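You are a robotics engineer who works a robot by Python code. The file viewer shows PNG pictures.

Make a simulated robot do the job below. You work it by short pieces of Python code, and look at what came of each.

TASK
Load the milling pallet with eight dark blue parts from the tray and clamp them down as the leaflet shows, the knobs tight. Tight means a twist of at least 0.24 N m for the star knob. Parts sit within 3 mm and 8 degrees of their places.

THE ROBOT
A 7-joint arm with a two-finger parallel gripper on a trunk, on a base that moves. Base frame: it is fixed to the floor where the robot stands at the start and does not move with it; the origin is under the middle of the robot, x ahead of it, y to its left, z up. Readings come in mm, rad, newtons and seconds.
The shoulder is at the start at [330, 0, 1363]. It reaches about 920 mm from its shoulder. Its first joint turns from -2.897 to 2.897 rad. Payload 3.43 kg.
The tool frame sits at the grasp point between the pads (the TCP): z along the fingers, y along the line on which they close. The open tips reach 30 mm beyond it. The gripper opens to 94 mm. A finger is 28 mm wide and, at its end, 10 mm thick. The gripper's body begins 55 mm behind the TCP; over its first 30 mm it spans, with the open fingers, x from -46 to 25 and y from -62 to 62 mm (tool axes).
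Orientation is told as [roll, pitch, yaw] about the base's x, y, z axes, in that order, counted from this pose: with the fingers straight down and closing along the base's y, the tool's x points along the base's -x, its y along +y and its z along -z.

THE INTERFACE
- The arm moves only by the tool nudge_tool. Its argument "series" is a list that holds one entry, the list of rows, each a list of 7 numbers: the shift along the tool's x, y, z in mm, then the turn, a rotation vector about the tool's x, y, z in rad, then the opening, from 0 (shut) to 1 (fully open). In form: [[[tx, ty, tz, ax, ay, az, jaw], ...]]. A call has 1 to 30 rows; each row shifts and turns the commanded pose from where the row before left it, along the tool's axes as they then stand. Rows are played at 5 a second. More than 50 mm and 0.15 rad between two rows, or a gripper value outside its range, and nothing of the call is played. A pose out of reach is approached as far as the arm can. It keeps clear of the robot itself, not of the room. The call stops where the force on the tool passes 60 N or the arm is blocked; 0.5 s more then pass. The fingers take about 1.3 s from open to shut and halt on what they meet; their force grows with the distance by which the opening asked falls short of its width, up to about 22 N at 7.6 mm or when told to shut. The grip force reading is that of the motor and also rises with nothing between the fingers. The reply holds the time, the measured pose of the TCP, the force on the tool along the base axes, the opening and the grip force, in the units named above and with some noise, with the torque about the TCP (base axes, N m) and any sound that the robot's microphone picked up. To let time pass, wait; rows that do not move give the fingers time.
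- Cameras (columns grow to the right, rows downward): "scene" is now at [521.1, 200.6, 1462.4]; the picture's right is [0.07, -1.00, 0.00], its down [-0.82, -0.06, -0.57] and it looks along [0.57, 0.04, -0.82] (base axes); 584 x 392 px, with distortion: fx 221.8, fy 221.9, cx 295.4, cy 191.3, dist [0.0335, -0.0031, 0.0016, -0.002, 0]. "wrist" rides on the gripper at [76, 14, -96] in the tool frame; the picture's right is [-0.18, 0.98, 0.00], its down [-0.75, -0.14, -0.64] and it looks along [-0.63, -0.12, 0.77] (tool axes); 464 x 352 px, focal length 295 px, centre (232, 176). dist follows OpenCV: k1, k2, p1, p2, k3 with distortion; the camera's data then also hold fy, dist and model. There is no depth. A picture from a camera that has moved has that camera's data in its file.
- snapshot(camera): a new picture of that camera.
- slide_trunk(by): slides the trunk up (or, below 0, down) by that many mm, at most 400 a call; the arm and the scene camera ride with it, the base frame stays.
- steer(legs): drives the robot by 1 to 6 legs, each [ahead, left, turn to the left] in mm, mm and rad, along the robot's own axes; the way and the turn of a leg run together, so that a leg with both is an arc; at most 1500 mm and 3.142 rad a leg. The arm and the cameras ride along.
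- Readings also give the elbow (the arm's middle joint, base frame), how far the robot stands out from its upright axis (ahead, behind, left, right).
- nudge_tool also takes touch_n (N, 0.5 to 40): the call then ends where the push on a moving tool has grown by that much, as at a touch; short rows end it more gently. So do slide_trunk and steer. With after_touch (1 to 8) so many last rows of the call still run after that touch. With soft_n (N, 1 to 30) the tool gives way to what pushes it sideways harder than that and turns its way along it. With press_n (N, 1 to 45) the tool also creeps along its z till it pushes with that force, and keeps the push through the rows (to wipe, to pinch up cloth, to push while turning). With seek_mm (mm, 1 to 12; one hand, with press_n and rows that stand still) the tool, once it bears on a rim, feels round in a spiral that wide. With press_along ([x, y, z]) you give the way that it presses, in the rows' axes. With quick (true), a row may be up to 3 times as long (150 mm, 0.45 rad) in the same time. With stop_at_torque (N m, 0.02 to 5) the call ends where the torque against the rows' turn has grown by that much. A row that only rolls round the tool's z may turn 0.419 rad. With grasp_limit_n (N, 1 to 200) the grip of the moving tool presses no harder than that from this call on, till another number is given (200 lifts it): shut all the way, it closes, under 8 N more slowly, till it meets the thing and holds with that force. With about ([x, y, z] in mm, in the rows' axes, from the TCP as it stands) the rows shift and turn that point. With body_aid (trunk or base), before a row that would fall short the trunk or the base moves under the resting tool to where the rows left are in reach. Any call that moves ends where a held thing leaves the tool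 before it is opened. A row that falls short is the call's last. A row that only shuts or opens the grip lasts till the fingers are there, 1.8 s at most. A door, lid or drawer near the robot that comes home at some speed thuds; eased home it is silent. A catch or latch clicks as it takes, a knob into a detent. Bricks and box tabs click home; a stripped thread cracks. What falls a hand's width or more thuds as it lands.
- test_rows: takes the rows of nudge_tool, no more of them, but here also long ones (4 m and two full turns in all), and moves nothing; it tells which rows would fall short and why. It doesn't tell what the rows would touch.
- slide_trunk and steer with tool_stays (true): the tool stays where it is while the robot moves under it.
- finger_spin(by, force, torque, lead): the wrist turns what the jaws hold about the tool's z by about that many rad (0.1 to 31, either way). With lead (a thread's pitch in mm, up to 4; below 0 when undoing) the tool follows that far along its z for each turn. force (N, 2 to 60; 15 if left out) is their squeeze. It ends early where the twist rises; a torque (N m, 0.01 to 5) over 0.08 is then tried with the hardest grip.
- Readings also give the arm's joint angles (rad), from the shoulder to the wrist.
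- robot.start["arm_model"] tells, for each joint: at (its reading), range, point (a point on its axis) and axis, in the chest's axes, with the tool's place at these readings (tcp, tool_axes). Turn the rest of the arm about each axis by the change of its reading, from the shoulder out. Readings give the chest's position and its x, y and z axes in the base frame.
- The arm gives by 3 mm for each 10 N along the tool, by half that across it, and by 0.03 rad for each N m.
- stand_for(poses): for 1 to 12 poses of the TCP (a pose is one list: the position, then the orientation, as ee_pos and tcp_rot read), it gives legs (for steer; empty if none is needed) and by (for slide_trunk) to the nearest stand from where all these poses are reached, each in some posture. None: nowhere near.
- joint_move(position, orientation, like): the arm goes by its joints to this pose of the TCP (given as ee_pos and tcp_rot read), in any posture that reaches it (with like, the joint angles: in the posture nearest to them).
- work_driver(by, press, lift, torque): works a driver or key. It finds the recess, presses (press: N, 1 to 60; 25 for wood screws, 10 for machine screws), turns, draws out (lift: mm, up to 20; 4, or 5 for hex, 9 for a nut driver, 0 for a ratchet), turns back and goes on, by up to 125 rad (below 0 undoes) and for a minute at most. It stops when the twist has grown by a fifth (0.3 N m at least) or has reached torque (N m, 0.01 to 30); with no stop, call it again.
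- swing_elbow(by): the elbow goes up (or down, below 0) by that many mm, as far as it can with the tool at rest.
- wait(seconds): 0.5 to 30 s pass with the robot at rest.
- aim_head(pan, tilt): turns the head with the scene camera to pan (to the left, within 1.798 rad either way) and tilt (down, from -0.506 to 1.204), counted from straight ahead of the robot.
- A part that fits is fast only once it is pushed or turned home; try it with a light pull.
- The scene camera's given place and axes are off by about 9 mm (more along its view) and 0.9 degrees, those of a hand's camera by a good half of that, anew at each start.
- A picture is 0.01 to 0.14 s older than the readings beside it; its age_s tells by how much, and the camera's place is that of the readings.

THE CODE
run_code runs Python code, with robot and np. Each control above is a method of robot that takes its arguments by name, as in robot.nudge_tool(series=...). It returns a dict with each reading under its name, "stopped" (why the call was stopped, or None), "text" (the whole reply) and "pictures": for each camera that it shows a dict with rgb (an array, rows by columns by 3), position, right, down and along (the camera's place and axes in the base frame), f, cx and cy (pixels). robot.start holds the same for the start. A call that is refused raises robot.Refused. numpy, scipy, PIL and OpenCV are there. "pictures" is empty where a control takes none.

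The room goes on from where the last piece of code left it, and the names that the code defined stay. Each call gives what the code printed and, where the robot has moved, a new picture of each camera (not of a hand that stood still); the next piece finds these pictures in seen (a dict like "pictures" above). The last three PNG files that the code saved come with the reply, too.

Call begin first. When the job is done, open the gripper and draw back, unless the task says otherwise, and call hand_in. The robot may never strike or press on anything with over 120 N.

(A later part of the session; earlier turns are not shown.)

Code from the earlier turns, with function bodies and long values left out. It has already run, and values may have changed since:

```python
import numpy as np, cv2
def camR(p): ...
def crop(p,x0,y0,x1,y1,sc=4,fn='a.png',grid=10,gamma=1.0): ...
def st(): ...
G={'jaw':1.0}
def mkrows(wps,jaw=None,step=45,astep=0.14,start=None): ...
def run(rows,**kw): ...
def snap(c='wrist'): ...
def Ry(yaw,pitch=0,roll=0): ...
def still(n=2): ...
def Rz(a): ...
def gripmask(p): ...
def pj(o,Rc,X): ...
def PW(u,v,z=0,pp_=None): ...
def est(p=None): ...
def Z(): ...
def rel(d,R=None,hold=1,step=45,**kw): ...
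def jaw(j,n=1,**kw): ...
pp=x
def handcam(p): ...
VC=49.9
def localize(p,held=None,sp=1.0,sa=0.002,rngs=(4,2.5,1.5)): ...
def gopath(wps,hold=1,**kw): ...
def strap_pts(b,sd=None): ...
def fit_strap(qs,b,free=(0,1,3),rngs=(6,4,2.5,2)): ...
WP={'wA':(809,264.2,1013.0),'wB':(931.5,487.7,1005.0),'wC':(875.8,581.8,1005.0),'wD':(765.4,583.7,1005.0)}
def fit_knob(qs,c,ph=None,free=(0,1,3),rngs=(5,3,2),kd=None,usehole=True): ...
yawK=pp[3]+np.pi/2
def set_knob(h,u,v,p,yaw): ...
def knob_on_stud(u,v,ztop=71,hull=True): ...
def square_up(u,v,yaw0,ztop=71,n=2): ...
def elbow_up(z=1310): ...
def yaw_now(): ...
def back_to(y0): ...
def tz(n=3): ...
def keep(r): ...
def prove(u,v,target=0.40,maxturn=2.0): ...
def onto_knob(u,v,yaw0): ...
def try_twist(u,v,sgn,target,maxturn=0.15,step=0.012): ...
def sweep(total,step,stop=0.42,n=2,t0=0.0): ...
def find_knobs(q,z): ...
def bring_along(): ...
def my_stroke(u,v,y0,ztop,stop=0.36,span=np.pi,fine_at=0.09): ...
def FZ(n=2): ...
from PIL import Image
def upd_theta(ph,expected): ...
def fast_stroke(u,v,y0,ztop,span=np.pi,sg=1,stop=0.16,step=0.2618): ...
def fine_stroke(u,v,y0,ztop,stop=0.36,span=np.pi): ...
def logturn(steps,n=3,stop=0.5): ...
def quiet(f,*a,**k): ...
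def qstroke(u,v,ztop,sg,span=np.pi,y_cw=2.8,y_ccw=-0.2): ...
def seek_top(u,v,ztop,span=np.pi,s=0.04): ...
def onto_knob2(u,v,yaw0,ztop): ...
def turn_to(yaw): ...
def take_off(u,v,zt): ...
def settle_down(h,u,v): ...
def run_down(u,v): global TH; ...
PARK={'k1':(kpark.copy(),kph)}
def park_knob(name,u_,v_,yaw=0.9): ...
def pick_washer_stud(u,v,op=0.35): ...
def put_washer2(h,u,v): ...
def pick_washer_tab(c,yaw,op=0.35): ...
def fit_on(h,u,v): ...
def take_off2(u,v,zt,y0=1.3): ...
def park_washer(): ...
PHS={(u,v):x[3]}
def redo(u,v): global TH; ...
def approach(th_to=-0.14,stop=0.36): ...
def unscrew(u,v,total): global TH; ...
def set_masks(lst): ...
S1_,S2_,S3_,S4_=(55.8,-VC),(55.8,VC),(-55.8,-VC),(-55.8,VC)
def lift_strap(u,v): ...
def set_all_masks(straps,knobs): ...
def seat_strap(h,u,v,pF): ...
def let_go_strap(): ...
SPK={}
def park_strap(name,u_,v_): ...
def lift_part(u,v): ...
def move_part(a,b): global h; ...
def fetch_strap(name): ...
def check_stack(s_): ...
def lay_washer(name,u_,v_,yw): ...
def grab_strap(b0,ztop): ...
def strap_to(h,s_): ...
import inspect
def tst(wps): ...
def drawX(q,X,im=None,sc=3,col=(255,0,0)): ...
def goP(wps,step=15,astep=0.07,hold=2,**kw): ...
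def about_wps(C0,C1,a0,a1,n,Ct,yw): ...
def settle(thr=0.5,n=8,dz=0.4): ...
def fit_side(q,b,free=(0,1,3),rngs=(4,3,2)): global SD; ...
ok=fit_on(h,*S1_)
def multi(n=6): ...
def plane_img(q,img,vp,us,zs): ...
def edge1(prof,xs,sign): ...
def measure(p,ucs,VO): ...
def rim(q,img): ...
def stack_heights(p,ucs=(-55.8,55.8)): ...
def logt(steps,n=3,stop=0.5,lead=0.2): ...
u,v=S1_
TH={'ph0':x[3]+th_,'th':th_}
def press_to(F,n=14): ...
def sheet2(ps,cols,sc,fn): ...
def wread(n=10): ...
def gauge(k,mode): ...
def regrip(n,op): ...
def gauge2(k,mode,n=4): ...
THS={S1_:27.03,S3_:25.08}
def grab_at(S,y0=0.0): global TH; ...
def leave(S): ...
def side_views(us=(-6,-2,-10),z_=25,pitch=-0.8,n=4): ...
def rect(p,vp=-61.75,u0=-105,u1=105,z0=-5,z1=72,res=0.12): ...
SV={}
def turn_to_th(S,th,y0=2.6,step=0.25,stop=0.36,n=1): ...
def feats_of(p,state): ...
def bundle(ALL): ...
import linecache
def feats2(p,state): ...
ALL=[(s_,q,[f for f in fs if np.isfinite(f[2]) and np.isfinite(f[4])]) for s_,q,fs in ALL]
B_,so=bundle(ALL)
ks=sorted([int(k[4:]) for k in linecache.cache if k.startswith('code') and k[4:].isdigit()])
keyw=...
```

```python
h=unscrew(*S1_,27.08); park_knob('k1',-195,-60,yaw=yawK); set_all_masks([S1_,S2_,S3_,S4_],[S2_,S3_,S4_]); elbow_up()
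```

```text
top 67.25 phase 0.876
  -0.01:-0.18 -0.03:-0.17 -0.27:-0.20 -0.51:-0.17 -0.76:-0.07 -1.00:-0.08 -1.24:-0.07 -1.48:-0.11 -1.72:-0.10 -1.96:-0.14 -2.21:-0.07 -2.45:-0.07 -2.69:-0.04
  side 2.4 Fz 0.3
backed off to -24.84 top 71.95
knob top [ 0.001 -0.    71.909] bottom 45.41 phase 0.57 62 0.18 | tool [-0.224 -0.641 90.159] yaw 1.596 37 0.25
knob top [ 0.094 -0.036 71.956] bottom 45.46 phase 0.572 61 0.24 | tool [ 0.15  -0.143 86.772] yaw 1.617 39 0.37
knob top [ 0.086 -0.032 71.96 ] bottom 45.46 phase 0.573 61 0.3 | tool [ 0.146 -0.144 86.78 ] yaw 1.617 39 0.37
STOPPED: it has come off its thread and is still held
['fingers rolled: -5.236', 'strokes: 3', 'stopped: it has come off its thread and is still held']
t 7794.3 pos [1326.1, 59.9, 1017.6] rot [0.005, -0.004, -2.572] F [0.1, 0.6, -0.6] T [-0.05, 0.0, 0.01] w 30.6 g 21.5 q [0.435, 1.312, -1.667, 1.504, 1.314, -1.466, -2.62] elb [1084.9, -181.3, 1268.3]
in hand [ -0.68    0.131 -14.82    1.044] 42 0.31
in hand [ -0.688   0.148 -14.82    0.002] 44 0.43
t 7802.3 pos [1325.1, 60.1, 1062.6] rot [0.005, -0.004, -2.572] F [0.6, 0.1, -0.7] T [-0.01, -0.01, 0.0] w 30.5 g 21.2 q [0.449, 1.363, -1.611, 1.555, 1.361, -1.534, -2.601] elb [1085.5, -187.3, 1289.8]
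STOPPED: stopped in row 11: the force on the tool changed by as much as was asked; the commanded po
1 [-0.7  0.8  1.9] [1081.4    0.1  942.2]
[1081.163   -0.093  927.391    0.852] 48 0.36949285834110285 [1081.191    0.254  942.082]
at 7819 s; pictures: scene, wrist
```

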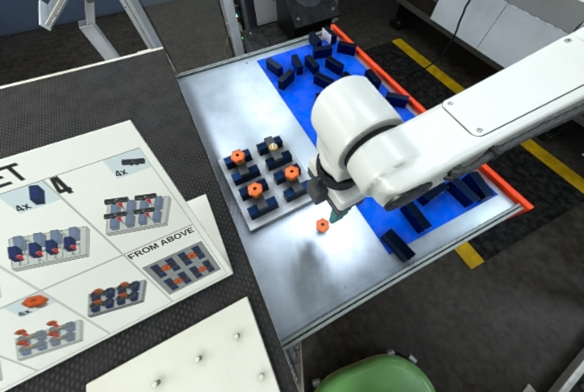

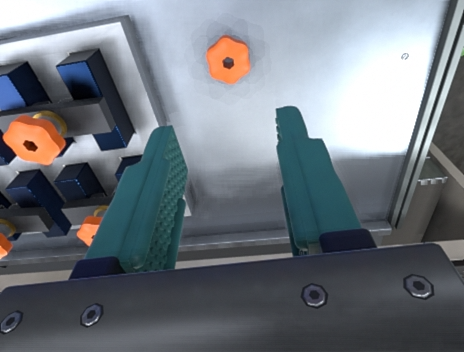

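```python
h=unscrew(*S3_,25.06); set_all_masks([S1_,S2_,S3_,S4_],[S2_,S4_]); turn_to(yawK); u,v=S1_; ok=fit_on(h,u,v); print(ok)
```

```text
top 67.27 phase 0.827
  -0.01:-0.40 -0.03:-0.27 -0.24:-0.27 -0.46:-0.09 -0.67:-0.11
  side 1.4 Fz 0.1
backed off to -22.72 top 71.22
knob top [-0.382  0.165 71.806] bottom 45.31 phase 0.514 62 0.25 | tool [ 0.108 -0.522 88.448] yaw 1.561 53 0.3
knob top [-0.375  0.162 71.758] bottom 45.26 phase 0.517 62 0.24 | tool [ 0.108 -0.549 88.434] yaw 1.561 53 0.29
STOPPED: it has come off its thread and is still held
['fingers rolled: -2.443', 'strokes: 2', 'stopped: it has come off its thread and is still held']
t 7905.2 pos [1214.9, 38.1, 1017.0] rot [-0.002, -0.002, -2.282] F [0.4, -0.4, 0.7] T [0.02, -0.01, -0.01] w 30.4 g 21.5 q [0.581, 1.592, -2.039, 1.981, 1.395, -1.134, -2.573] elb [1074.0, -241.4, 1368.5]
in hand [ -0.123  -0.036 -16.675   0.012] 40 0.7
in hand [  0.118  -0.177 -16.675   0.028] 40 0.46
t 7913.2 pos [1215.4, 37.2, 1063.1] rot [-0.002, 0.0, -2.282] F [0.2, -0.1, -0.5] T [-0.01, 0.01, 0.01] w 30.4 g 21.7 q [0.604, 1.656, -1.958, 2.026, 1.477, -1.185, -2.583] elb [1068.8, -246.3, 1392.8]
 low [ 1.557 -1.372 57.589] 35 0.33 [ 0.4   -0.568  0.234] [-0.002  0.002  1.769]
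 low [-0.978  0.176 56.098] 35 0.32 [ 0.648 -0.523 -0.745] [ 0.005 -0.003  1.777]
 low [ 0.425 -0.455 56.671] 35 0.29 [-0.126 -0.74   0.366] [-0.     0.001  1.778]
 low [-0.429  0.165 56.034] 34 0.27 [0.229 0.001 0.185] [-0.002  0.001  1.77 ]
STOPPED: stopped in row 3: the force on the tool changed by as much as was asked; the commanded pos
 now [-0.044  0.043 54.856] 35 0.3 yaw 1.769 F [-0.6, -0.9, 0.8] T [-0.02, -0.04, -0.01] w 30.4 q7 -0.644
Traceback (most recent call last):
  File "code276", line 1, in <module>
    h=unscrew(*S3_,25.06); set_all_masks([S1_,S2_,S3_,S4_],[S2_,S4_]); turn_to(yawK); u,v=S1_; ok=fit_on(h,u,v); print(ok)
                                                                                                  ~~~~~~^^^^^^^
  File "code164", line 8, in fit_on
    if e[2]>52: raise RuntimeError('on the tip')
                ^^^^^^^^^^^^^^^^^^^^^^^^^^^^^^^^
RuntimeError: on the tip
at 7922 s; pictures: scene, wrist
```

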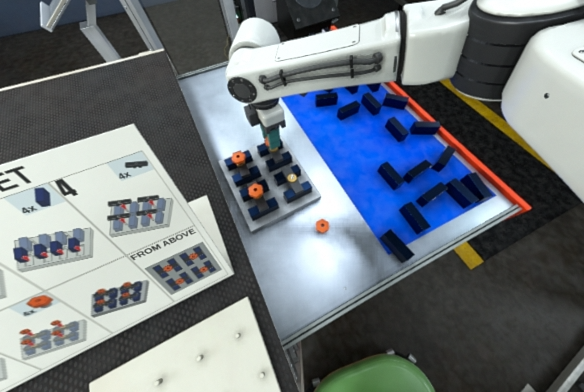

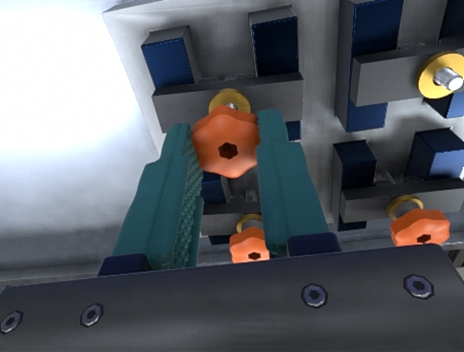

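```python
print(h['x'],h['pF']); rel([0,0,4],step=2,hold=3); p=snap(); hq=handcam(p)
for z_ in(-15,-16,-17,-18,-19): x,n,m=fit_knob([hq],[0,0,z_],0.0); print(z_,x[:4],n,round(m,2))
q,x,loc=knob_on_stud(u,v,84); crop(p,150,60,320,210,sc=5)
```

```text
[ -1.755   0.422 -16.975   0.178  16.773   0.974   0.759  11.218] [ -1.755   0.422 -43.475]
-15 [ -3.162   0.747 -15.      0.847] 23 0.07
-16 [ -2.487   0.62  -16.      0.88 ] 24 0.11
-17 [ -1.759   0.428 -17.      0.134] 31 0.29
-18 [ -1.067   0.302 -18.      0.075] 40 0.72
-19 [ -0.383   0.153 -19.      0.031] 40 0.5
knob top [-0.379  0.081 85.351] bottom 58.85 phase 0.87 28 0.21 | tool [  0.101   2.112 101.973] yaw 1.769 37 0.23
at 7923 s; pictures: scene, wrist, a.png
```

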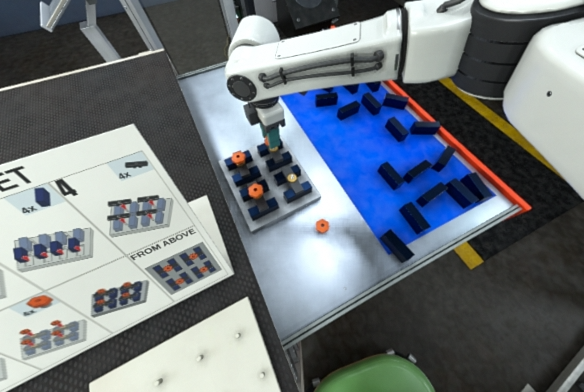

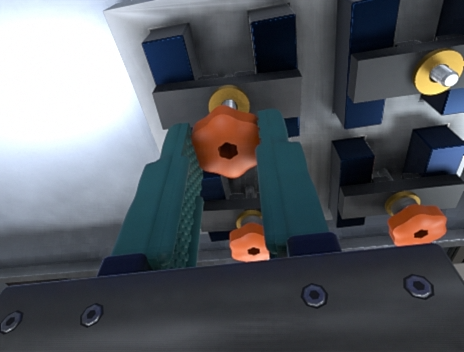

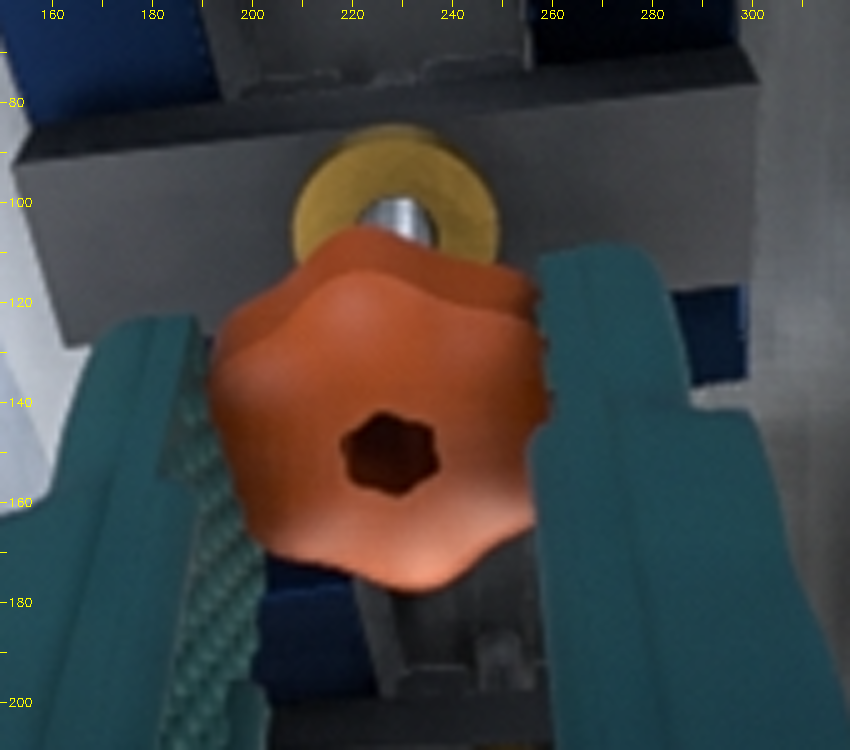

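```python
for z_ in(-19.5,-20,-20.5,-21): x,n,m=fit_knob([hq],[0,0,z_],0.0); print(z_,x[:4],n,round(m,2))
h['hx']=np.array([0.,0.,-19.3,0.0]); e=set_knob(h,u,v,snap(),yawK); print(e,h['x'])
if e[2]<52:
    e=settle_down(h,u,v); q,x,loc=knob_on_stud(u,v,73.0)
```

```text
-19.5 [ -0.067   0.06  -19.5     0.017] 41 0.37
-20 [  0.216  -0.014 -20.      0.015] 41 0.24
-20.5 [  0.509  -0.088 -20.5     0.014] 41 0.13
-21 [  0.807  -0.164 -21.      0.016] 42 0.16
 low [-0.572  0.551 58.466] 39 0.3 [ 0.929 -0.496 -0.825] [-0.002  0.     1.778]
 low [ 0.38  -1.138 55.973] 36 0.3 [-0.019 -0.328  0.465] [-0.002  0.001  1.778]
 low [ 0.228  0.139 56.682] 37 0.26 [-0.314 -0.526 -0.411] [-0.001 -0.001  1.769]
STOPPED: stopped in row 8: the force on the tool changed by as much as was asked; the commanded pos
 now [-0.112 -0.225 46.596] 35 0.23 yaw 1.769 F [-2.4, -1.4, 1.8] T [-0.01, -0.2, 0.01] w 30.4 q7 -0.656
[-0.112 -0.225 46.596] [  0.007   0.088 -19.6     0.025  16.773   0.974   0.759  11.218]
2 [-3.2 -3.3  4.4] [ 0.   -0.13 -0.03]
 now [-0.102 -0.23  46.61 ] 36 0.24 yaw 1.769 F [-3.2, -3.3, 4.4] T [0.0, -0.13, -0.03] w 30.4 q7 -0.656
knob top [ 0.067 -0.013 72.51 ] bottom 46.01 phase 0.74 44 0.22 | tool [ 0.295 -0.255 92.755] yaw 1.769 36 0.26
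at 7931 s; pictures: scene, wrist
```

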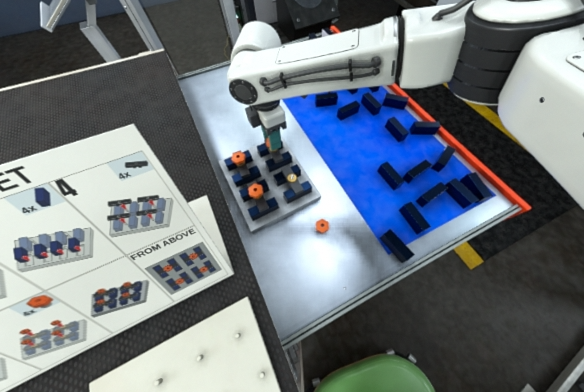

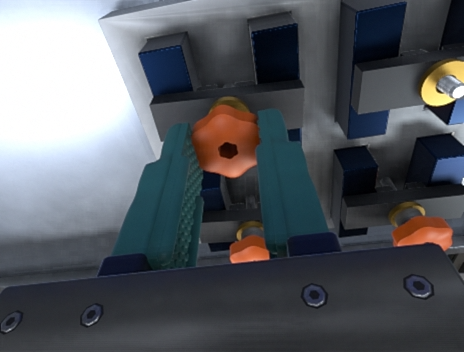

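```python
zt=quiet(run_down,u,v); print(zt,TH)
lg,zt=fine_stroke(u,v,2.8,zt,stop=0.36,span=1.4); print(TH,yaw_now())
```

```text
68.06010660888141 {'ph0': np.float64(0.7418715097346146), 'th': np.float64(24.03008925672843)}
knob top [ 0.009  0.011 68.235] bottom 41.74 phase 0.798 62 0.34 | tool [ 0.209 -0.773 85.037] yaw 2.89 61 0.19
knob top [-0.07  -0.088 67.943] bottom 41.44 phase 0.809 63 0.4 | tool [-0.639 -0.244 83.139] yaw 2.885 58 0.24
  24.14:0.04 24.26:0.05 24.38:0.05 24.50:0.06 24.62:0.07 24.74:0.08 24.80:0.05 24.92:0.04 25.04:0.08 25.10:0.09 25.16:0.09 25.22:0.08 25.28:0.10 25.34:0.09 25.40:0.05 25.42:0.10
  side 2.1 Fz -0.0
{'ph0': np.float64(0.7418715097346146), 'th': np.float64(25.418360982361417)} 1.4879999999999998
at 8031 s; pictures: scene, wrist
```

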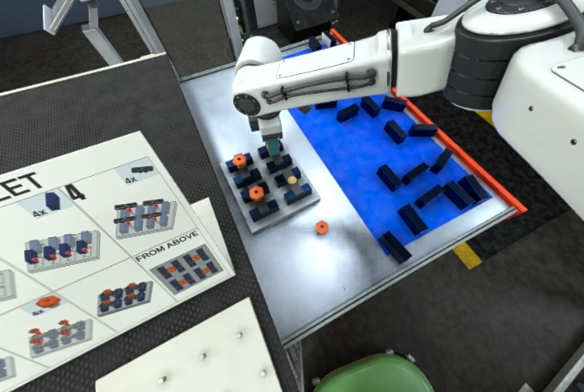

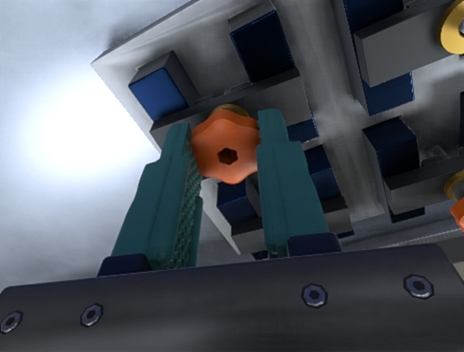

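```python
jaw(0.5); still(2); q,x,loc=quiet(knob_on_stud,u,v,67.5); THS[S1_]=upd_theta(x[3],TH['th']); PHS[S1_]=x[3]; rel([0,0,25],step=10,hold=0); rel([0,0,40],hold=1); elbow_up(); set_all_masks([S1_,S2_,S3_,S4_],[S1_,S2_,S4_])
for k in list(range(44,68))+list(range(207,213)):
    out=[]; indef=False
    for l in linecache.getlines('code%d'%k):
        if l.startswith('def '): indef=True; continue
        if indef and (l.startswith(' ') or not l.strip()): continue
        indef=False
        if any(w in l for w in ('u,v=','hover_part','do_part','place_part','finish(','grasp_part','insert(','E2','unflip','move_part','lift_part','park_part')): out.append(l.strip()[:200])
    if out: print(k,' || '.join(out)[:600])
```

```text
45 h=hover_part('A'); Image.fromarray(h['im']).save('a.png')
46 grasp_part(h)
47 u,v=UC[3],VC
51 h=hover_part('B'); Image.fromarray(h['im']).save('b.png')
52 grasp_part(h); u,v=UC[2],VC || ok=place_part(h,u,v); print(ok) || if ok: finish(h,u,v)
54 ok=insert(h,u,v,hb,1); print(ok); show(h['end'],hb,sc=2);
55 finish(h,u,v) || im,ok=do_part('C',UC[1],VC); print(ok); Image.fromarray(im).save('a.png')
56 print(tri([(cor(Wb),unflip(903,299)),(cor(Wc),unflip(864,108,260)),(Sc,(139,119.5)),(Sb,(281,23))])) || print(tri([(cor(Wb),unflip(1138,905)),(cor(Wd),unflip(1040,680,260)),(Sc,(237.5,273))]))
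57 im,ok=do_part('D',UC[0],VC); print(ok); Image.fromarray(im).save('a.png')
59 im,ok=do_part('K',UC[3],-VC); print(ok); Image.fromarray(im).save('a.png')
60 im,ok=do_part('H',UC[2],-VC); print(ok); Image.fromarray(im).save('a.png') || im,ok=do_part('G',UC[1],-VC); print(ok); Image.fromarray(im).save('b.png')
61 im,ok=do_part('E',UC[0],-VC); print(ok); Image.fromarray(im).save('a.png')
62 PB['E2']=x
63 im,ok=do_part('E2',UC[0],-VC); print(ok); Image.fromarray(im).save('a.png')
208 h=lift_part(85.8,-49.9)
209 ok=move_part((-25.9,-49.9),(85.8,-49.9))
210 ok=move_part((25.9,-49.9),(-25.9,-49.9)); assert ok || ok=move_part((-85.8,-49.9),(25.9,-49.9)); assert ok
211 ok=place_part(h,-85.8,-49.9); print(ok) || if ok: finish(h,-85.8,-49.9); elbow_up()
at 8034 s; pictures: scene, wrist
```

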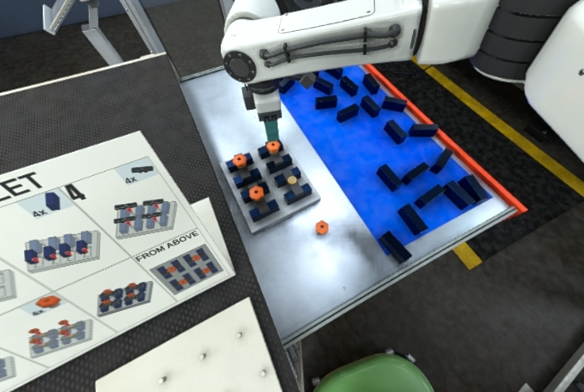

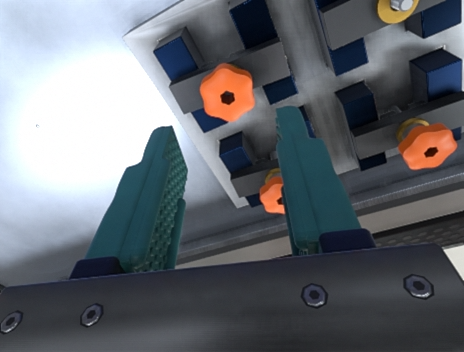

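```python
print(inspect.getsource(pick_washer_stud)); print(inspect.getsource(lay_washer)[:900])
h=quiet(unscrew,*S1_,25.42); quiet(park_knob,'k4',-195,0,yaw=yawK); set_all_masks([S1_,S2_,S3_,S4_],[S2_,S4_]); elbow_up(); print(PARK['k4'], PARK['k1'])
```

```text
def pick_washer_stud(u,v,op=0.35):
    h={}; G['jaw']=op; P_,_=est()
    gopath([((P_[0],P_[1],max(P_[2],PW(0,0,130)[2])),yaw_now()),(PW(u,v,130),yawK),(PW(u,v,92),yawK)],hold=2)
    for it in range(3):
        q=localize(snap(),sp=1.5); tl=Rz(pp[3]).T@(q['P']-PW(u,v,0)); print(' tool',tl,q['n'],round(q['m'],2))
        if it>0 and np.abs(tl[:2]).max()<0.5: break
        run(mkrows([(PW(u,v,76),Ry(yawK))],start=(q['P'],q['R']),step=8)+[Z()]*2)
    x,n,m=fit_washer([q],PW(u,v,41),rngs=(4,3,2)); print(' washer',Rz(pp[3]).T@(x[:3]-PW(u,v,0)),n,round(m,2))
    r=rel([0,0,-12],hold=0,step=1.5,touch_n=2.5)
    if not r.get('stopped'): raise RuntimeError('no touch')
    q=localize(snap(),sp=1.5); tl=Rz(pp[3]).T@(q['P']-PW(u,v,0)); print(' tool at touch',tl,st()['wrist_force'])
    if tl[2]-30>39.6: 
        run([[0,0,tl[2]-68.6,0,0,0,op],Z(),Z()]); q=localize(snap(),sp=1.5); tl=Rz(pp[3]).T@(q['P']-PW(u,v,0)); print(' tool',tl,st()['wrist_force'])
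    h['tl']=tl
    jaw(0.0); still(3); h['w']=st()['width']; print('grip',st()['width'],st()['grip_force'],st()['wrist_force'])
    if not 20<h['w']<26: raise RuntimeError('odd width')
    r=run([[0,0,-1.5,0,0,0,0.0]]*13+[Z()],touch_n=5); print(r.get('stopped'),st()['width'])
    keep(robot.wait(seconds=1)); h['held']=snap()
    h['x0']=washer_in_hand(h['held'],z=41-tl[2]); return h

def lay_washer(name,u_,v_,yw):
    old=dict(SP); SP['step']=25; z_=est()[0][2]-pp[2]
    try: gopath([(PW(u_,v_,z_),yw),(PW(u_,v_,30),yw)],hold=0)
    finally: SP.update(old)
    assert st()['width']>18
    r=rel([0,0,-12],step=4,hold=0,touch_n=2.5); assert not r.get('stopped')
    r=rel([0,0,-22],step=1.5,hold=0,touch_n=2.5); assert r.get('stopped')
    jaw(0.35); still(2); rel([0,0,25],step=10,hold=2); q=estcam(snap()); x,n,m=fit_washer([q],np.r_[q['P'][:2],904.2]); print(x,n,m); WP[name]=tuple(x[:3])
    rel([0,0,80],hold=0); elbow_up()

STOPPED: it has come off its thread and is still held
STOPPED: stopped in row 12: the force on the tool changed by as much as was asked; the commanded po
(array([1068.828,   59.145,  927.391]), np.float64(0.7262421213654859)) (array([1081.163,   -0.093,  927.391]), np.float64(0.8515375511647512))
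at 8161 s; pictures: scene, wrist
```

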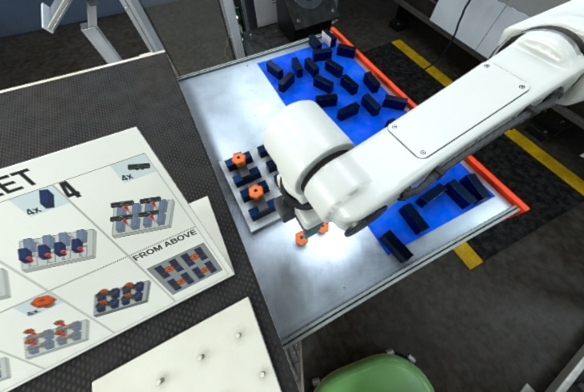

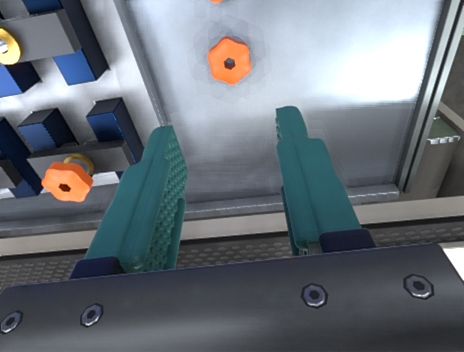

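```python
src_=inspect.getsource(put_washer2).replace('def put_washer2(','def put_washer_hi(').replace('43.5','47.3').replace("Image.fromarray(check_washer(u,v)).save('a.png'); ","crop(snap(),170,50,300,160,6,'a.png',grid=0); ")
exec(src_)
hw=pick_washer_stud(*S1_); rel([0,0,35],step=12,hold=0); elbow_up(); ok=put_washer_hi(hw,*S3_); print(ok)
```

```text
tool [-0.165  0.118 89.834] 37 0.26
 tool [ 1.558 -0.242 75.915] 29 0.3
 tool [ 0.805  0.292 76.459] 28 0.23
 washer [ 0.055  0.874 41.   ] 30 0.3
STOPPED: stopped in row 8: the force on the tool changed by as much as was asked; the commanded pos
 tool at touch [-1.229 -0.746 66.3  ] [0.0, 0.8, 0.7]
grip 20.4 22.2 [1.3, 0.4, 0.6]
None 20.4
washer [  1.759   0.327 -25.3  ] 17 0.33 hole [  1.427   0.09  -25.3     4.485] 32 0.15
 low [-0.075 -0.089 62.106] 53 0.38
STOPPED: stopped in row 11: the force on the tool changed by as much as was asked; the commanded po
 end [-0.726 -0.139 45.17 ] 49 0.43 [-0.7, -0.7, 1.2] 20.4
True
at 8184 s; pictures: scene, wrist, a.png
```

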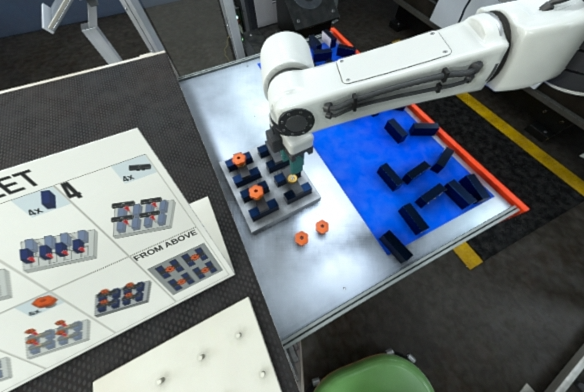

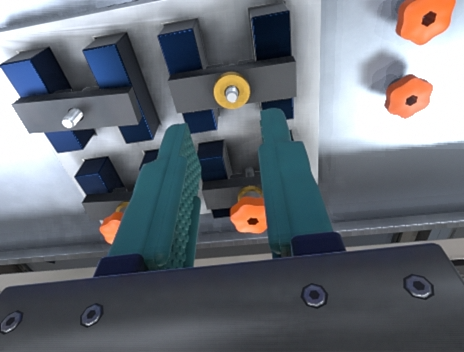

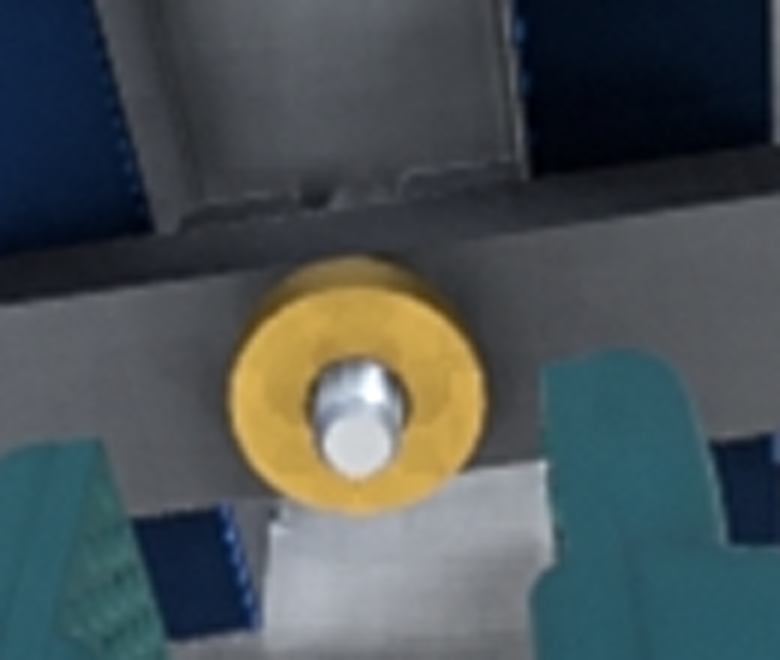

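```python
elbow_up(); h=quiet(pick_knob_tab,PARK['k4'][0],yawK,ph=PARK['k4'][1]); u,v=S3_; ok=fit_on(h,u,v); print(ok); assert ok
jaw(0.5); still(2); q,x,loc=knob_on_stud(u,v,72.8); TH={'ph0':x[3],'th':0.0}; zt=72.5
def stroke_log(u,v,zt,steps,stop=0.28,n=2):
    jaw(0.5); back_to(2.8); q,x,loc=quiet(square_up,u,v,2.8,zt,n=2); th=upd_theta(x[3],TH['th']); print('from',round(th,2),'top',loc[2].round(2))
    jaw(0.0); still(1); lg=logt(steps,n=n,stop=stop); return lg,loc[2]
for k in range(3):
    lg,zt=stroke_log(u,v,zt,[0.2]*15 if k==0 else [0.1]*30)
    if lg[-1,1]>=0.28: break
```

```text
low [ 0.073 -1.544 57.108] 54 0.31 [ 1.479 -1.052 -0.784] [-0.001  0.004  1.774]
 low [-0.244  0.065 56.645] 49 0.33 [ 0.473 -1.054 -0.221] [ 0.002 -0.009  1.773]
STOPPED: stopped in row 8: the force on the tool changed by as much as was asked; the commanded pos
 now [ 0.427  0.244 49.515] 47 0.35 yaw 1.774 F [-1.1, 1.4, 1.2] T [0.01, 0.04, 0.02] w 30.3 q7 -0.379
2 [-3.2  1.2  3.5] [ 0.06  0.19 -0.01]
 now [ 0.662  0.046 49.669] 46 0.36 yaw 1.774 F [-3.2, 1.2, 3.5] T [0.06, 0.19, -0.01] w 30.3 q7 -0.384
knob top [ 0.706 -0.136 76.217] bottom 49.72 phase 0.739 43 0.22 | tool [ 0.771 -0.928 91.29 ] yaw 1.774 48 0.31
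 now [ 0.885  0.154 49.612] 47 0.32 yaw 1.774 F [-1.2, 0.9, 0.6] T [0.01, 0.05, -0.02] w 30.3 q7 -0.379
0 [-1.5  0.4  3.3] [0.01 0.12 0.  ]
 now [ 0.716  0.269 49.54 ] 47 0.33 yaw 1.774 F [-1.5, 0.4, 3.3] T [0.01, 0.12, 0.0] w 30.3 q7 -0.379
knob top [ 0.609 -0.119 76.296] bottom 49.8 phase 0.738 43 0.22 | tool [ 0.686 -0.684 91.077] yaw 1.774 49 0.28
 now [-0.169 -0.056 49.447] 47 0.28 yaw 1.774 F [0.4, 0.9, 1.3] T [0.08, -0.02, 0.0] w 30.3 q7 -0.375
10 [-1.1  0.7  3.6] [ 0.01 -0.01  0.01]
 now [-0.163  0.88  45.176] 46 0.34 yaw 1.774 F [-1.1, 0.7, 3.6] T [0.01, -0.01, 0.01] w 30.4 q7 -0.375
knob top [-0.367  0.073 72.459] bottom 45.96 phase 0.751 42 0.23 | tool [-0.234 -0.06  86.801] yaw 1.774 48 0.33
True
knob top [-0.278  0.055 72.602] bottom 46.1 phase 0.742 62 0.28 | tool [ 0.051  0.028 86.331] yaw 1.774 40 0.3
from 0.01 top 73.23
  0.21:0.03(1) 0.41:-0.02(1) 0.61:0.04(2) 0.81:-0.01(0) 1.01:0.01(1) 1.21:0.04(1) 1.41:0.04(1) 1.61:0.03(1) 1.81:0.01(0) 2.01:0.04(-1) 2.21:0.06(-3) 2.41:-0.01(-4) 2.61:-0.01(-3) 2.81:-0.01(0) 3.01:-0.01(0)
  side 2.5 w 30.7
from 2.97 top 72.68
  3.07:0.01(2) 3.17:0.03(2) 3.27:0.04(2) 3.37:0.06(2) 3.47:0.06(1) 3.57:0.04(1) 3.67:0.06(2) 3.77:0.07(1) 3.87:0.04(1) 3.97:0.04(2) 4.07:0.05(0) 4.17:0.07(1) 4.27:0.03(1) 4.37:0.08(1) 4.47:0.08(1) 4.57:0.07(2) 4.67:0.06(2) 4.77:0.05(1) 4.87:0.08(1) 4.97:0.08(0) 5.07:0.08(1) 5.17:0.11(1) 5.27:0.07(2) 5.37:0.09(1) 5.47:0.07(1) 5.57:0.10(1) 5.67:0.07(2) 5.77:0.06(0) 5.87:0.07(0) 5.97:0.08(0)
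  side 3.0 w 30.7
from 5.91 top 72.27
  6.01:0.07(1) 6.11:0.08(1) 6.21:0.10(2) 6.31:0.10(1) 6.41:0.08(1) 6.51:0.07(1) 6.61:0.08(2) 6.71:0.12(1) 6.81:0.11(0) 6.91:0.10(1) 7.01:0.08(2) 7.11:0.12(1) 7.21:0.13(1) 7.31:0.08(1) 7.41:0.08(1) 7.51:0.05(1) 7.61:0.09(1) 7.71:0.12(0) 7.81:0.11(1) 7.91:0.09(0) 8.01:0.08(0) 8.11:0.11(0) 8.21:0.10(0) 8.31:0.11(0) 8.41:0.12(0) 8.51:0.11(1) 8.61:0.15(0) 8.71:0.12(0) 8.81:0.14(-1) 8.91:0.14(0)
  side 2.3 w 30.4
at 8334 s; pictures: scene, wrist
```

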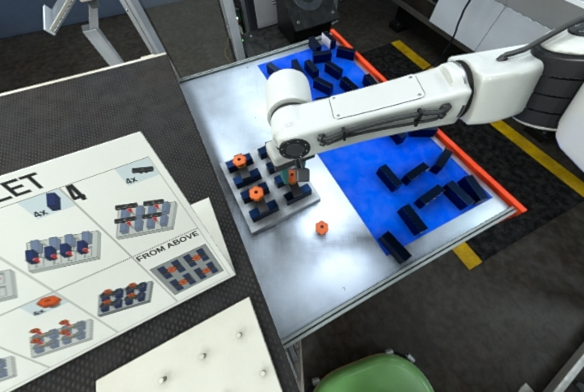

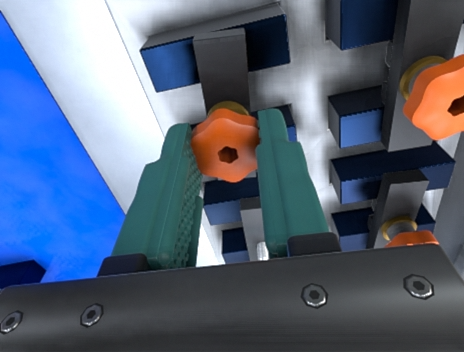

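```python
for k in range(2):
    lg,zt=stroke_log(u,v,zt,[0.15]*20,stop=0.25)
    if lg[-1,1]>=0.25: break
q,x,loc=knob_on_stud(u,v,zt-0.5)
```

```text
from 8.93 top 71.53
  9.08:0.12(2) 9.23:0.15(0) 9.38:0.16(-1) 9.53:0.12(0) 9.68:0.16(0) 9.83:0.17(0)
  side 2.8 w 32.4
from 9.67 top 71.3
  9.82:0.15(0) 9.97:0.11(3) 10.12:0.17(4)
  side 1.3 w 33.4
knob top [-0.064 -0.011 71.614] bottom 45.11 phase 0.789 22 0.19 | tool [-0.424  1.719 86.714] yaw 2.142 26 0.37
at 8359 s; pictures: scene, wrist
```

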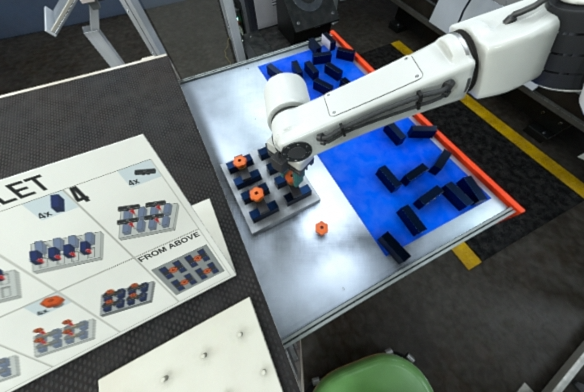

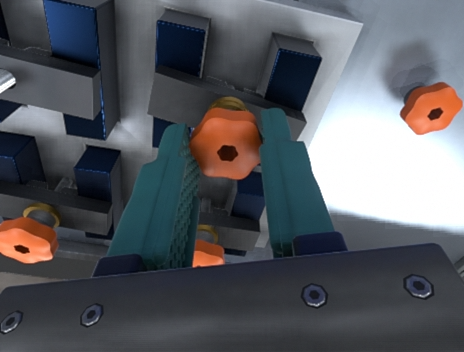

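```python
TH['th']=9.8
lg,zt=stroke_log(u,v,71.3,[0.015]*20,stop=0.28); q,x,loc=knob_on_stud(u,v,zt)
```

```text
from 9.88 top 71.74
  9.90:0.08(4) 9.91:0.10(4) 9.93:0.11(4) 9.94:0.15(4) 9.96:0.09(2) 9.97:0.14(4) 9.99:0.10(4) 10.00:0.10(3) 10.02:0.12(3) 10.03:0.15(3) 10.05:0.15(4) 10.06:0.14(3) 10.08:0.12(3) 10.09:0.12(3) 10.11:0.12(3) 10.12:0.11(3) 10.14:0.11(3) 10.15:0.14(3) 10.17:0.09(1) 10.18:0.10(4)
  side 2.0 w 30.4
knob top [-0.126 -0.015 71.543] bottom 45.04 phase 0.004 43 0.31 | tool [-0.155  1.266 87.402] yaw 2.084 29 0.43
at 8387 s; pictures: scene, wrist
```

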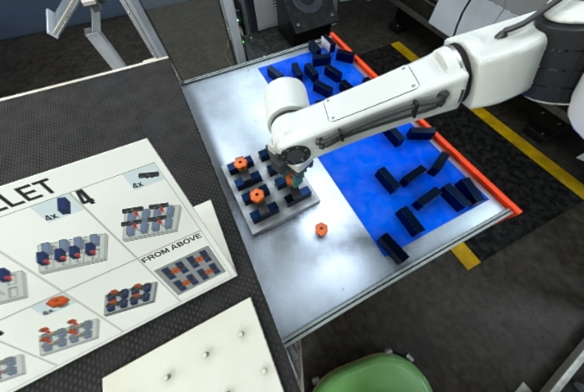

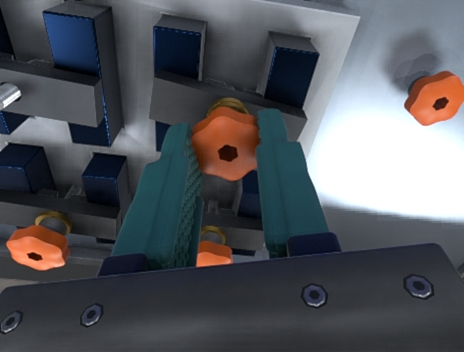

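```python
lg=logt([0.05]*44,n=2,stop=0.26); print(yaw_now()); q,x,loc=knob_on_stud(u,v,71.0)
if lg[-1,1]<0.26 and st()['width']<32.3: lg,zt=stroke_log(u,v,71.0,[0.05]*50,stop=0.26)
```

```text
10.23:0.10(4) 10.28:0.06(2) 10.33:0.20(3) 10.38:0.25(1) 10.43:0.28(4)
  side 1.7 w 30.5
1.842
knob top [-0.423  0.054 71.015] bottom 44.51 phase 0.825 43 0.23 | tool [-0.146  0.721 87.582] yaw 1.842 34 0.38
at 8393 s; pictures: scene, wrist
```

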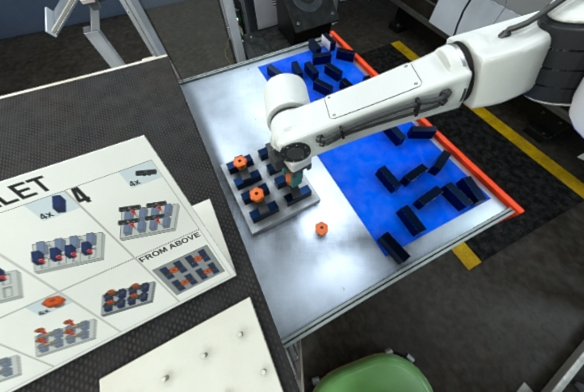

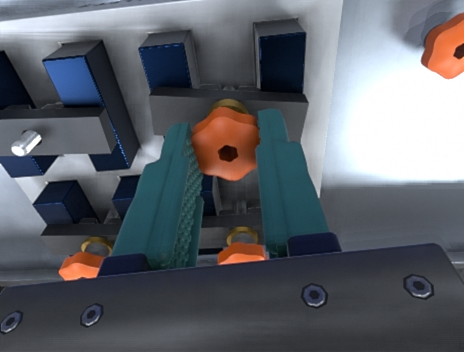

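```python
print(tz(4)); lg=logt([0.025]*14,n=3,stop=0.36); print(tz(4))
lg=logt([-0.015]*4+[-0.05]*16,n=3,stop=0.5); print(yaw_now())
```

```text
0.1575
  10.46:0.18(4) 10.48:0.20(3) 10.51:0.21(1) 10.53:0.19(1) 10.56:0.19(0) 10.58:0.19(4) 10.61:0.19(1) 10.63:0.21(1) 10.66:0.19(2) 10.68:0.18(1) 10.71:0.20(1) 10.73:0.18(1) 10.76:0.17(2) 10.78:0.18(1)
  side 1.1 w 30.5
0.14
  10.77:-0.05(2) 10.75:-0.07(1) 10.74:-0.06(1) 10.72:-0.08(1) 10.67:-0.15(3) 10.62:-0.18(3) 10.57:-0.17(3) 10.52:-0.21(4) 10.47:-0.17(1) 10.42:-0.17(2) 10.37:-0.19(1) 10.32:-0.18(1) 10.27:-0.19(1) 10.22:-0.17(1) 10.17:-0.17(1) 10.12:-0.24(4) 10.07:-0.20(3) 10.02:-0.23(3) 9.97:-0.18(4) 9.92:-0.15(4)
  side 1.4 w 30.7
2.332
at 8444 s; pictures: scene, wrist
```

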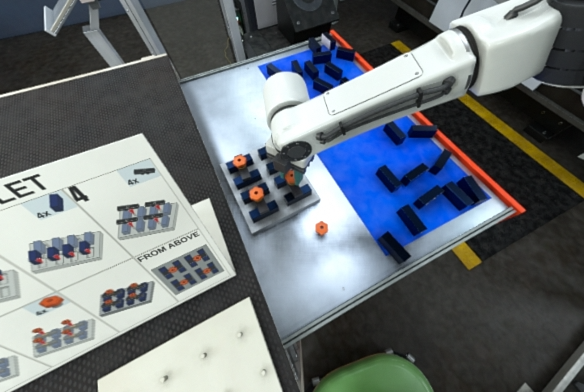

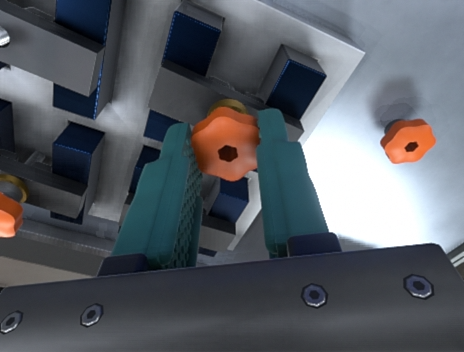

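```python
def stroke_back(u,v,zt,steps):
    jaw(0.5); back_to(-0.1); q,x,loc=quiet(square_up,u,v,-0.1,zt,n=2); th=upd_theta(x[3],TH['th']); print('from',round(th,2),'top',loc[2].round(2))
    jaw(0.0); still(1); lg=quiet(logt,steps,n=1,stop=0.5); print(lg[::6,:2].round(2).tolist(),st()['width']); return loc[2]-0.2*sum(steps)
zt=stroke_back(u,v,70.7,[-0.06]*45); zt=stroke_back(u,v,zt,[-0.12]*22); d=2.3-TH['th']; zt=stroke_back(u,v,zt,[d/10]*10); print(TH)
h=quiet(take_off2,u,v,zt); run([[0,0,-8,0,0,0,0.0]]*4+[Z()]); quiet(park_knob,'k4',-195,0,yaw=yawK); elbow_up(); print(PARK['k4'])
```

```text
from 9.94 top 71.16
[[9.88, -0.17], [9.52, -0.41], [9.16, -0.22], [8.8, -0.29], [8.44, -0.27], [8.08, -0.24], [7.72, -0.26], [7.36, -0.23]] 30.8
from 7.24 top 71.05
[[7.12, -0.22], [6.4, -0.26], [5.68, -0.14], [4.96, -0.11]] 30.6
from 4.61 top 72.11
[[4.38, -0.08], [3.0, -0.02]] 30.7
{'ph0': np.float64(0.7421602971904222), 'th': np.float64(2.3067766672376786)}
STOPPED: it has come off its thread and is still held
STOPPED: stopped in row 13: the force on the tool changed by as much as was asked; the commanded po
(array([1068.411,   57.895,  927.391]), np.float64(0.7277852118771274))
at 8563 s; pictures: scene, wrist
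```

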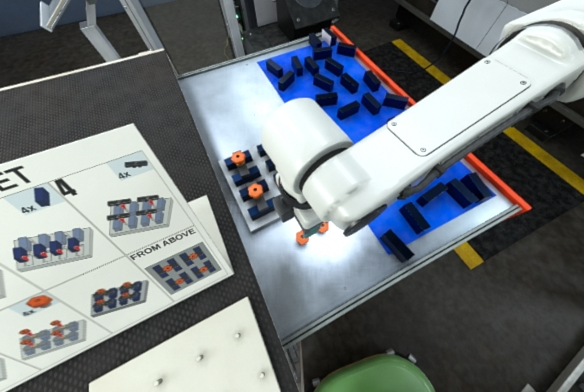

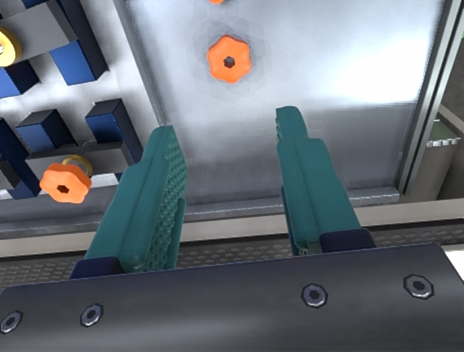

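```python
def pick_upper(u,v,op=0.35):
    h={}; G['jaw']=op; P_,_=est()
    gopath([((P_[0],P_[1],max(P_[2],PW(0,0,130)[2])),yaw_now()),(PW(u,v,130),yawK),(PW(u,v,95),yawK)],hold=2)
    for it in range(4):
        q=localize(snap(),sp=1.5); tl=Rz(pp[3]).T@(q['P']-PW(u,v,0)); print(' tool',tl,q['n'],round(q['m'],2))
        if it>0 and np.abs(tl[:2]).max()<0.6: break
        run(mkrows([(PW(u,v,79),Ry(yawK))],start=(q['P'],q['R']),step=8)+[Z()]*2)
    for it in range(4):
        run(mkrows([(PW(u,v,71.0),Ry(yawK))],start=(q['P'],q['R']),step=3)+[Z()]*2,touch_n=3)
        q=localize(snap(),sp=1.5); tl=Rz(pp[3]).T@(q['P']-PW(u,v,0)); print(' tool',tl,q['n'],round(q['m'],2))
        if abs(tl[2]-71.0)<0.4 and np.abs(tl[:2]).max()<1.2: break
    h['tl']=tl; jaw(0.0); still(3); h['w']=st()['width']; print('grip',st()['width'],st()['grip_force'],st()['wrist_force'])
    r=run([[0,0,-1.5,0,0,0,0.0]]*4+[Z()],touch_n=5); print(r.get('stopped'),st()['width']); h['held']=snap(); crop(h['held'],160,70,300,190,7,'a.png',grid=0); return h
hw=pick_upper(*S3_)
```

```text
tool [ 2.157 -2.857 93.481] 47 0.32
 tool [-0.789  0.138 79.743] 44 0.32
 tool [-0.458  0.174 78.201] 43 0.28
 tool [ 0.916  1.494 71.439] 29 0.35
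 tool [ 0.302 -0.094 71.076] 26 0.31
grip 21.8 21.9 [-0.4, -0.3, -0.3]
None 21.8
at 8572 s; pictures: scene, wrist, a.png
```

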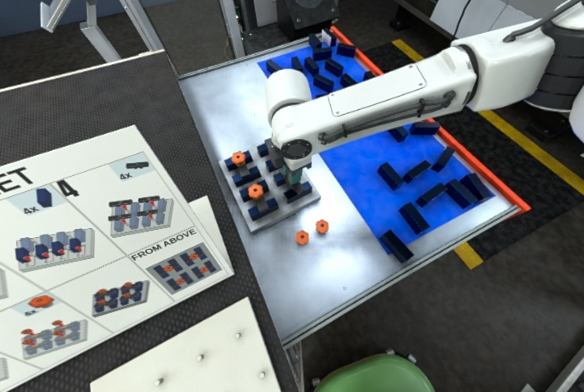

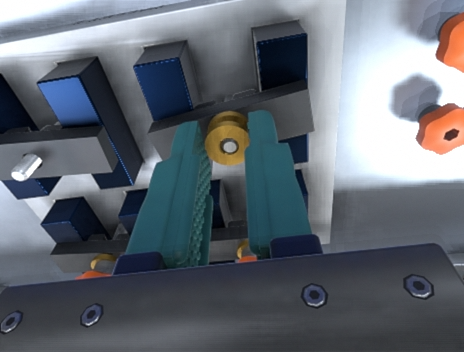

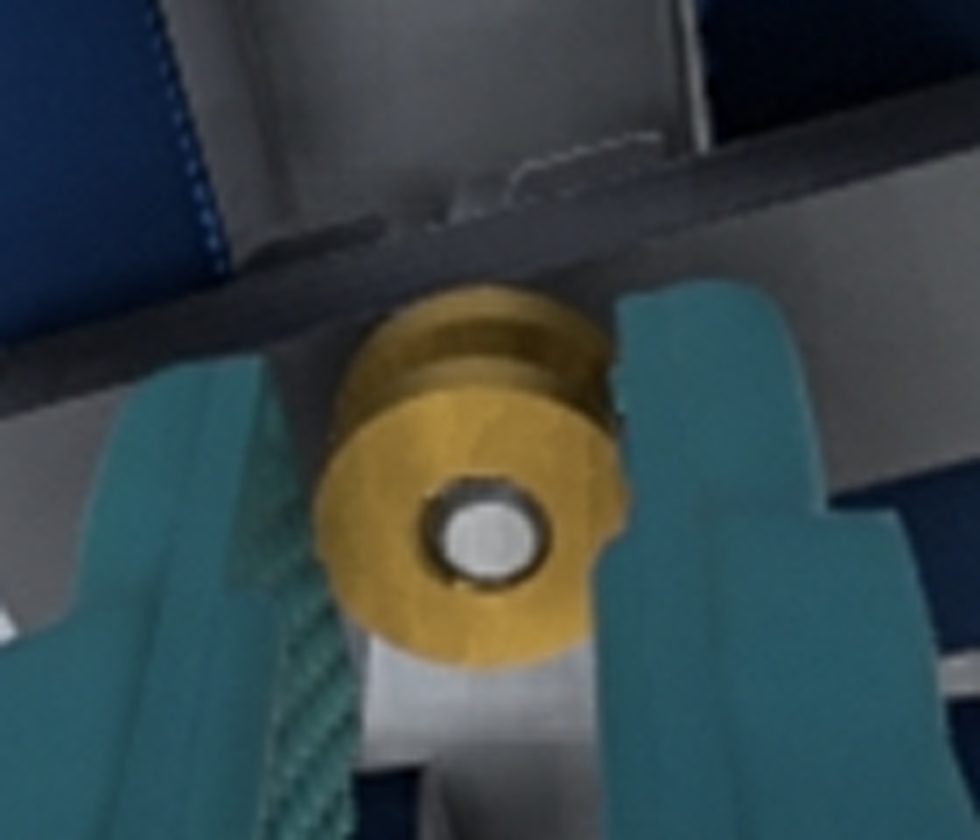

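```python
run([[0,0,-1.5,0,0,0,0.0]]*8+[Z()],touch_n=5); rel([0,0,20],step=10,hold=0); assert st()['width']>18
quiet(lay_washer,'w2',100,-150,yawK)
hw=quiet(pick_washer_stud,*S3_); rel([0,0,22],step=10,hold=0); quiet(lay_washer,'w1',40,-150,yawK); print(WP['w1'],WP['w2'])
G['jaw']=0.42; gopath([(PW(-55.8,-80,135),pp[3]),(PW(-55.8,-VC,100),pp[3])],hold=3); elbow_up()
q=localize(snap(),sp=1.5); b,n,m=fit_strap([q],np.r_[PW(*S3_,37.7),pp[3]+0.08],rngs=(6,4,2.5,2)); print((b[:3]-PW(*S3_,0))@Rz(pp[3]),b[3]-pp[3],n,m)
Image.fromarray(drawX(q,strap_pts(b)[0],sc=2)).save('a.png')
```

```text
STOPPED: stopped in row 11: the force on the tool changed by as much as was asked; the commanded po
STOPPED: stopped in row 8: the force on the tool changed by as much as was asked; the commanded pos
STOPPED: stopped in row 10: the force on the tool changed by as much as was asked; the commanded po
(np.float64(1328.602031032237), np.float64(-41.60330704190238), np.float64(904.2)) (np.float64(1388.1880556890867), np.float64(-29.81677504037248), np.float64(904.2))
[ 0.671  0.919 37.7  ] 0.12445915978114341 33 0.22046920462784841
at 8612 s; pictures: scene, wrist, a.png
```

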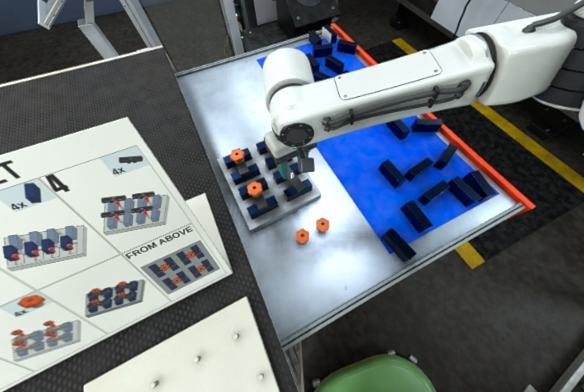

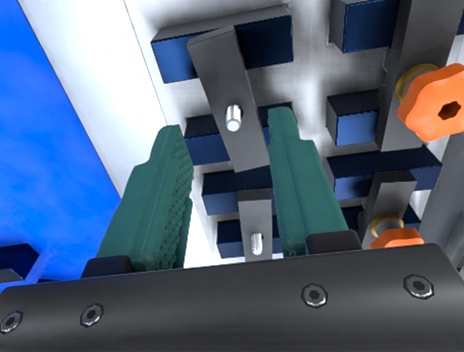

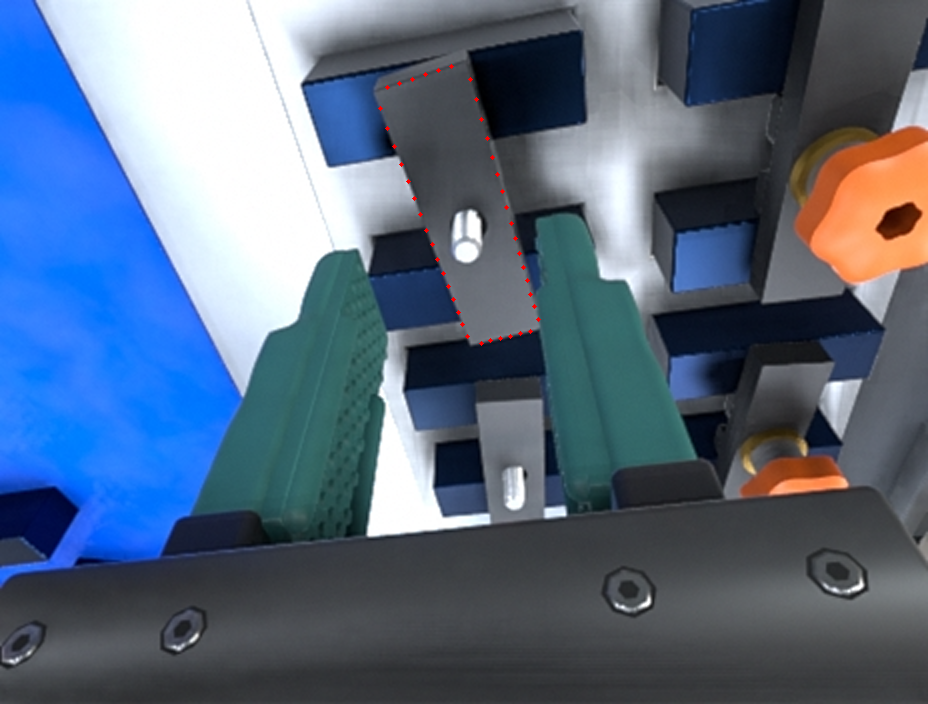

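```python
s_=''.join(linecache.getlines('code195')); s_=s_[:s_.index('hs4=')].replace('def lift_strap(','def lift_strap3(').replace('seconds=2','seconds=0.5').replace('55.0-tl[2]','54.3-tl[2]')
s_='\n'.join(l for l in s_.split('\n') if 'fit_washer' not in l); exec(s_)
hs=quiet(lift_strap3,*S3_); print(hs['tl'],hs['hb']); set_all_masks([S1_,S2_,S4_],[S2_,S4_]); quiet(park_strap,'s3',-190,-140); print(SPK['s3'])
def weigh(s=3):
    r=keep(robot.wait(seconds=s)); return np.array(r['mean force']) if 'mean force' in r else np.array(eval([l for l in r['text'].split('\n') if l.startswith('mean')][0].split(':')[1]))
gopath([(PW(-85.8,-72,118),yawK)],hold=1); W0=weigh(); print('empty',W0)
h=lift_part(-85.8,-49.9); W1=weigh(2); print('K',W1-W0,h['w'])
```

```text
[-0.382  1.017 56.61 ] [  0.957  -0.082 -18.61    0.004]
STOPPED: stopped in row 14: the force on the tool changed by as much as was asked; the commanded po
[1102.547  -79.938  936.564]
empty [ 0.05 -0.04  0.04]
 tool [ 0.007 -3.376 65.498] 44 0.45
 grip 23.9 [-0.7, -0.8, -0.6]
 gripped at [-0.17   4.03  38.388]
K [ 0.    0.02 -1.56] 23.9
at 8662 s; pictures: scene, wrist
```

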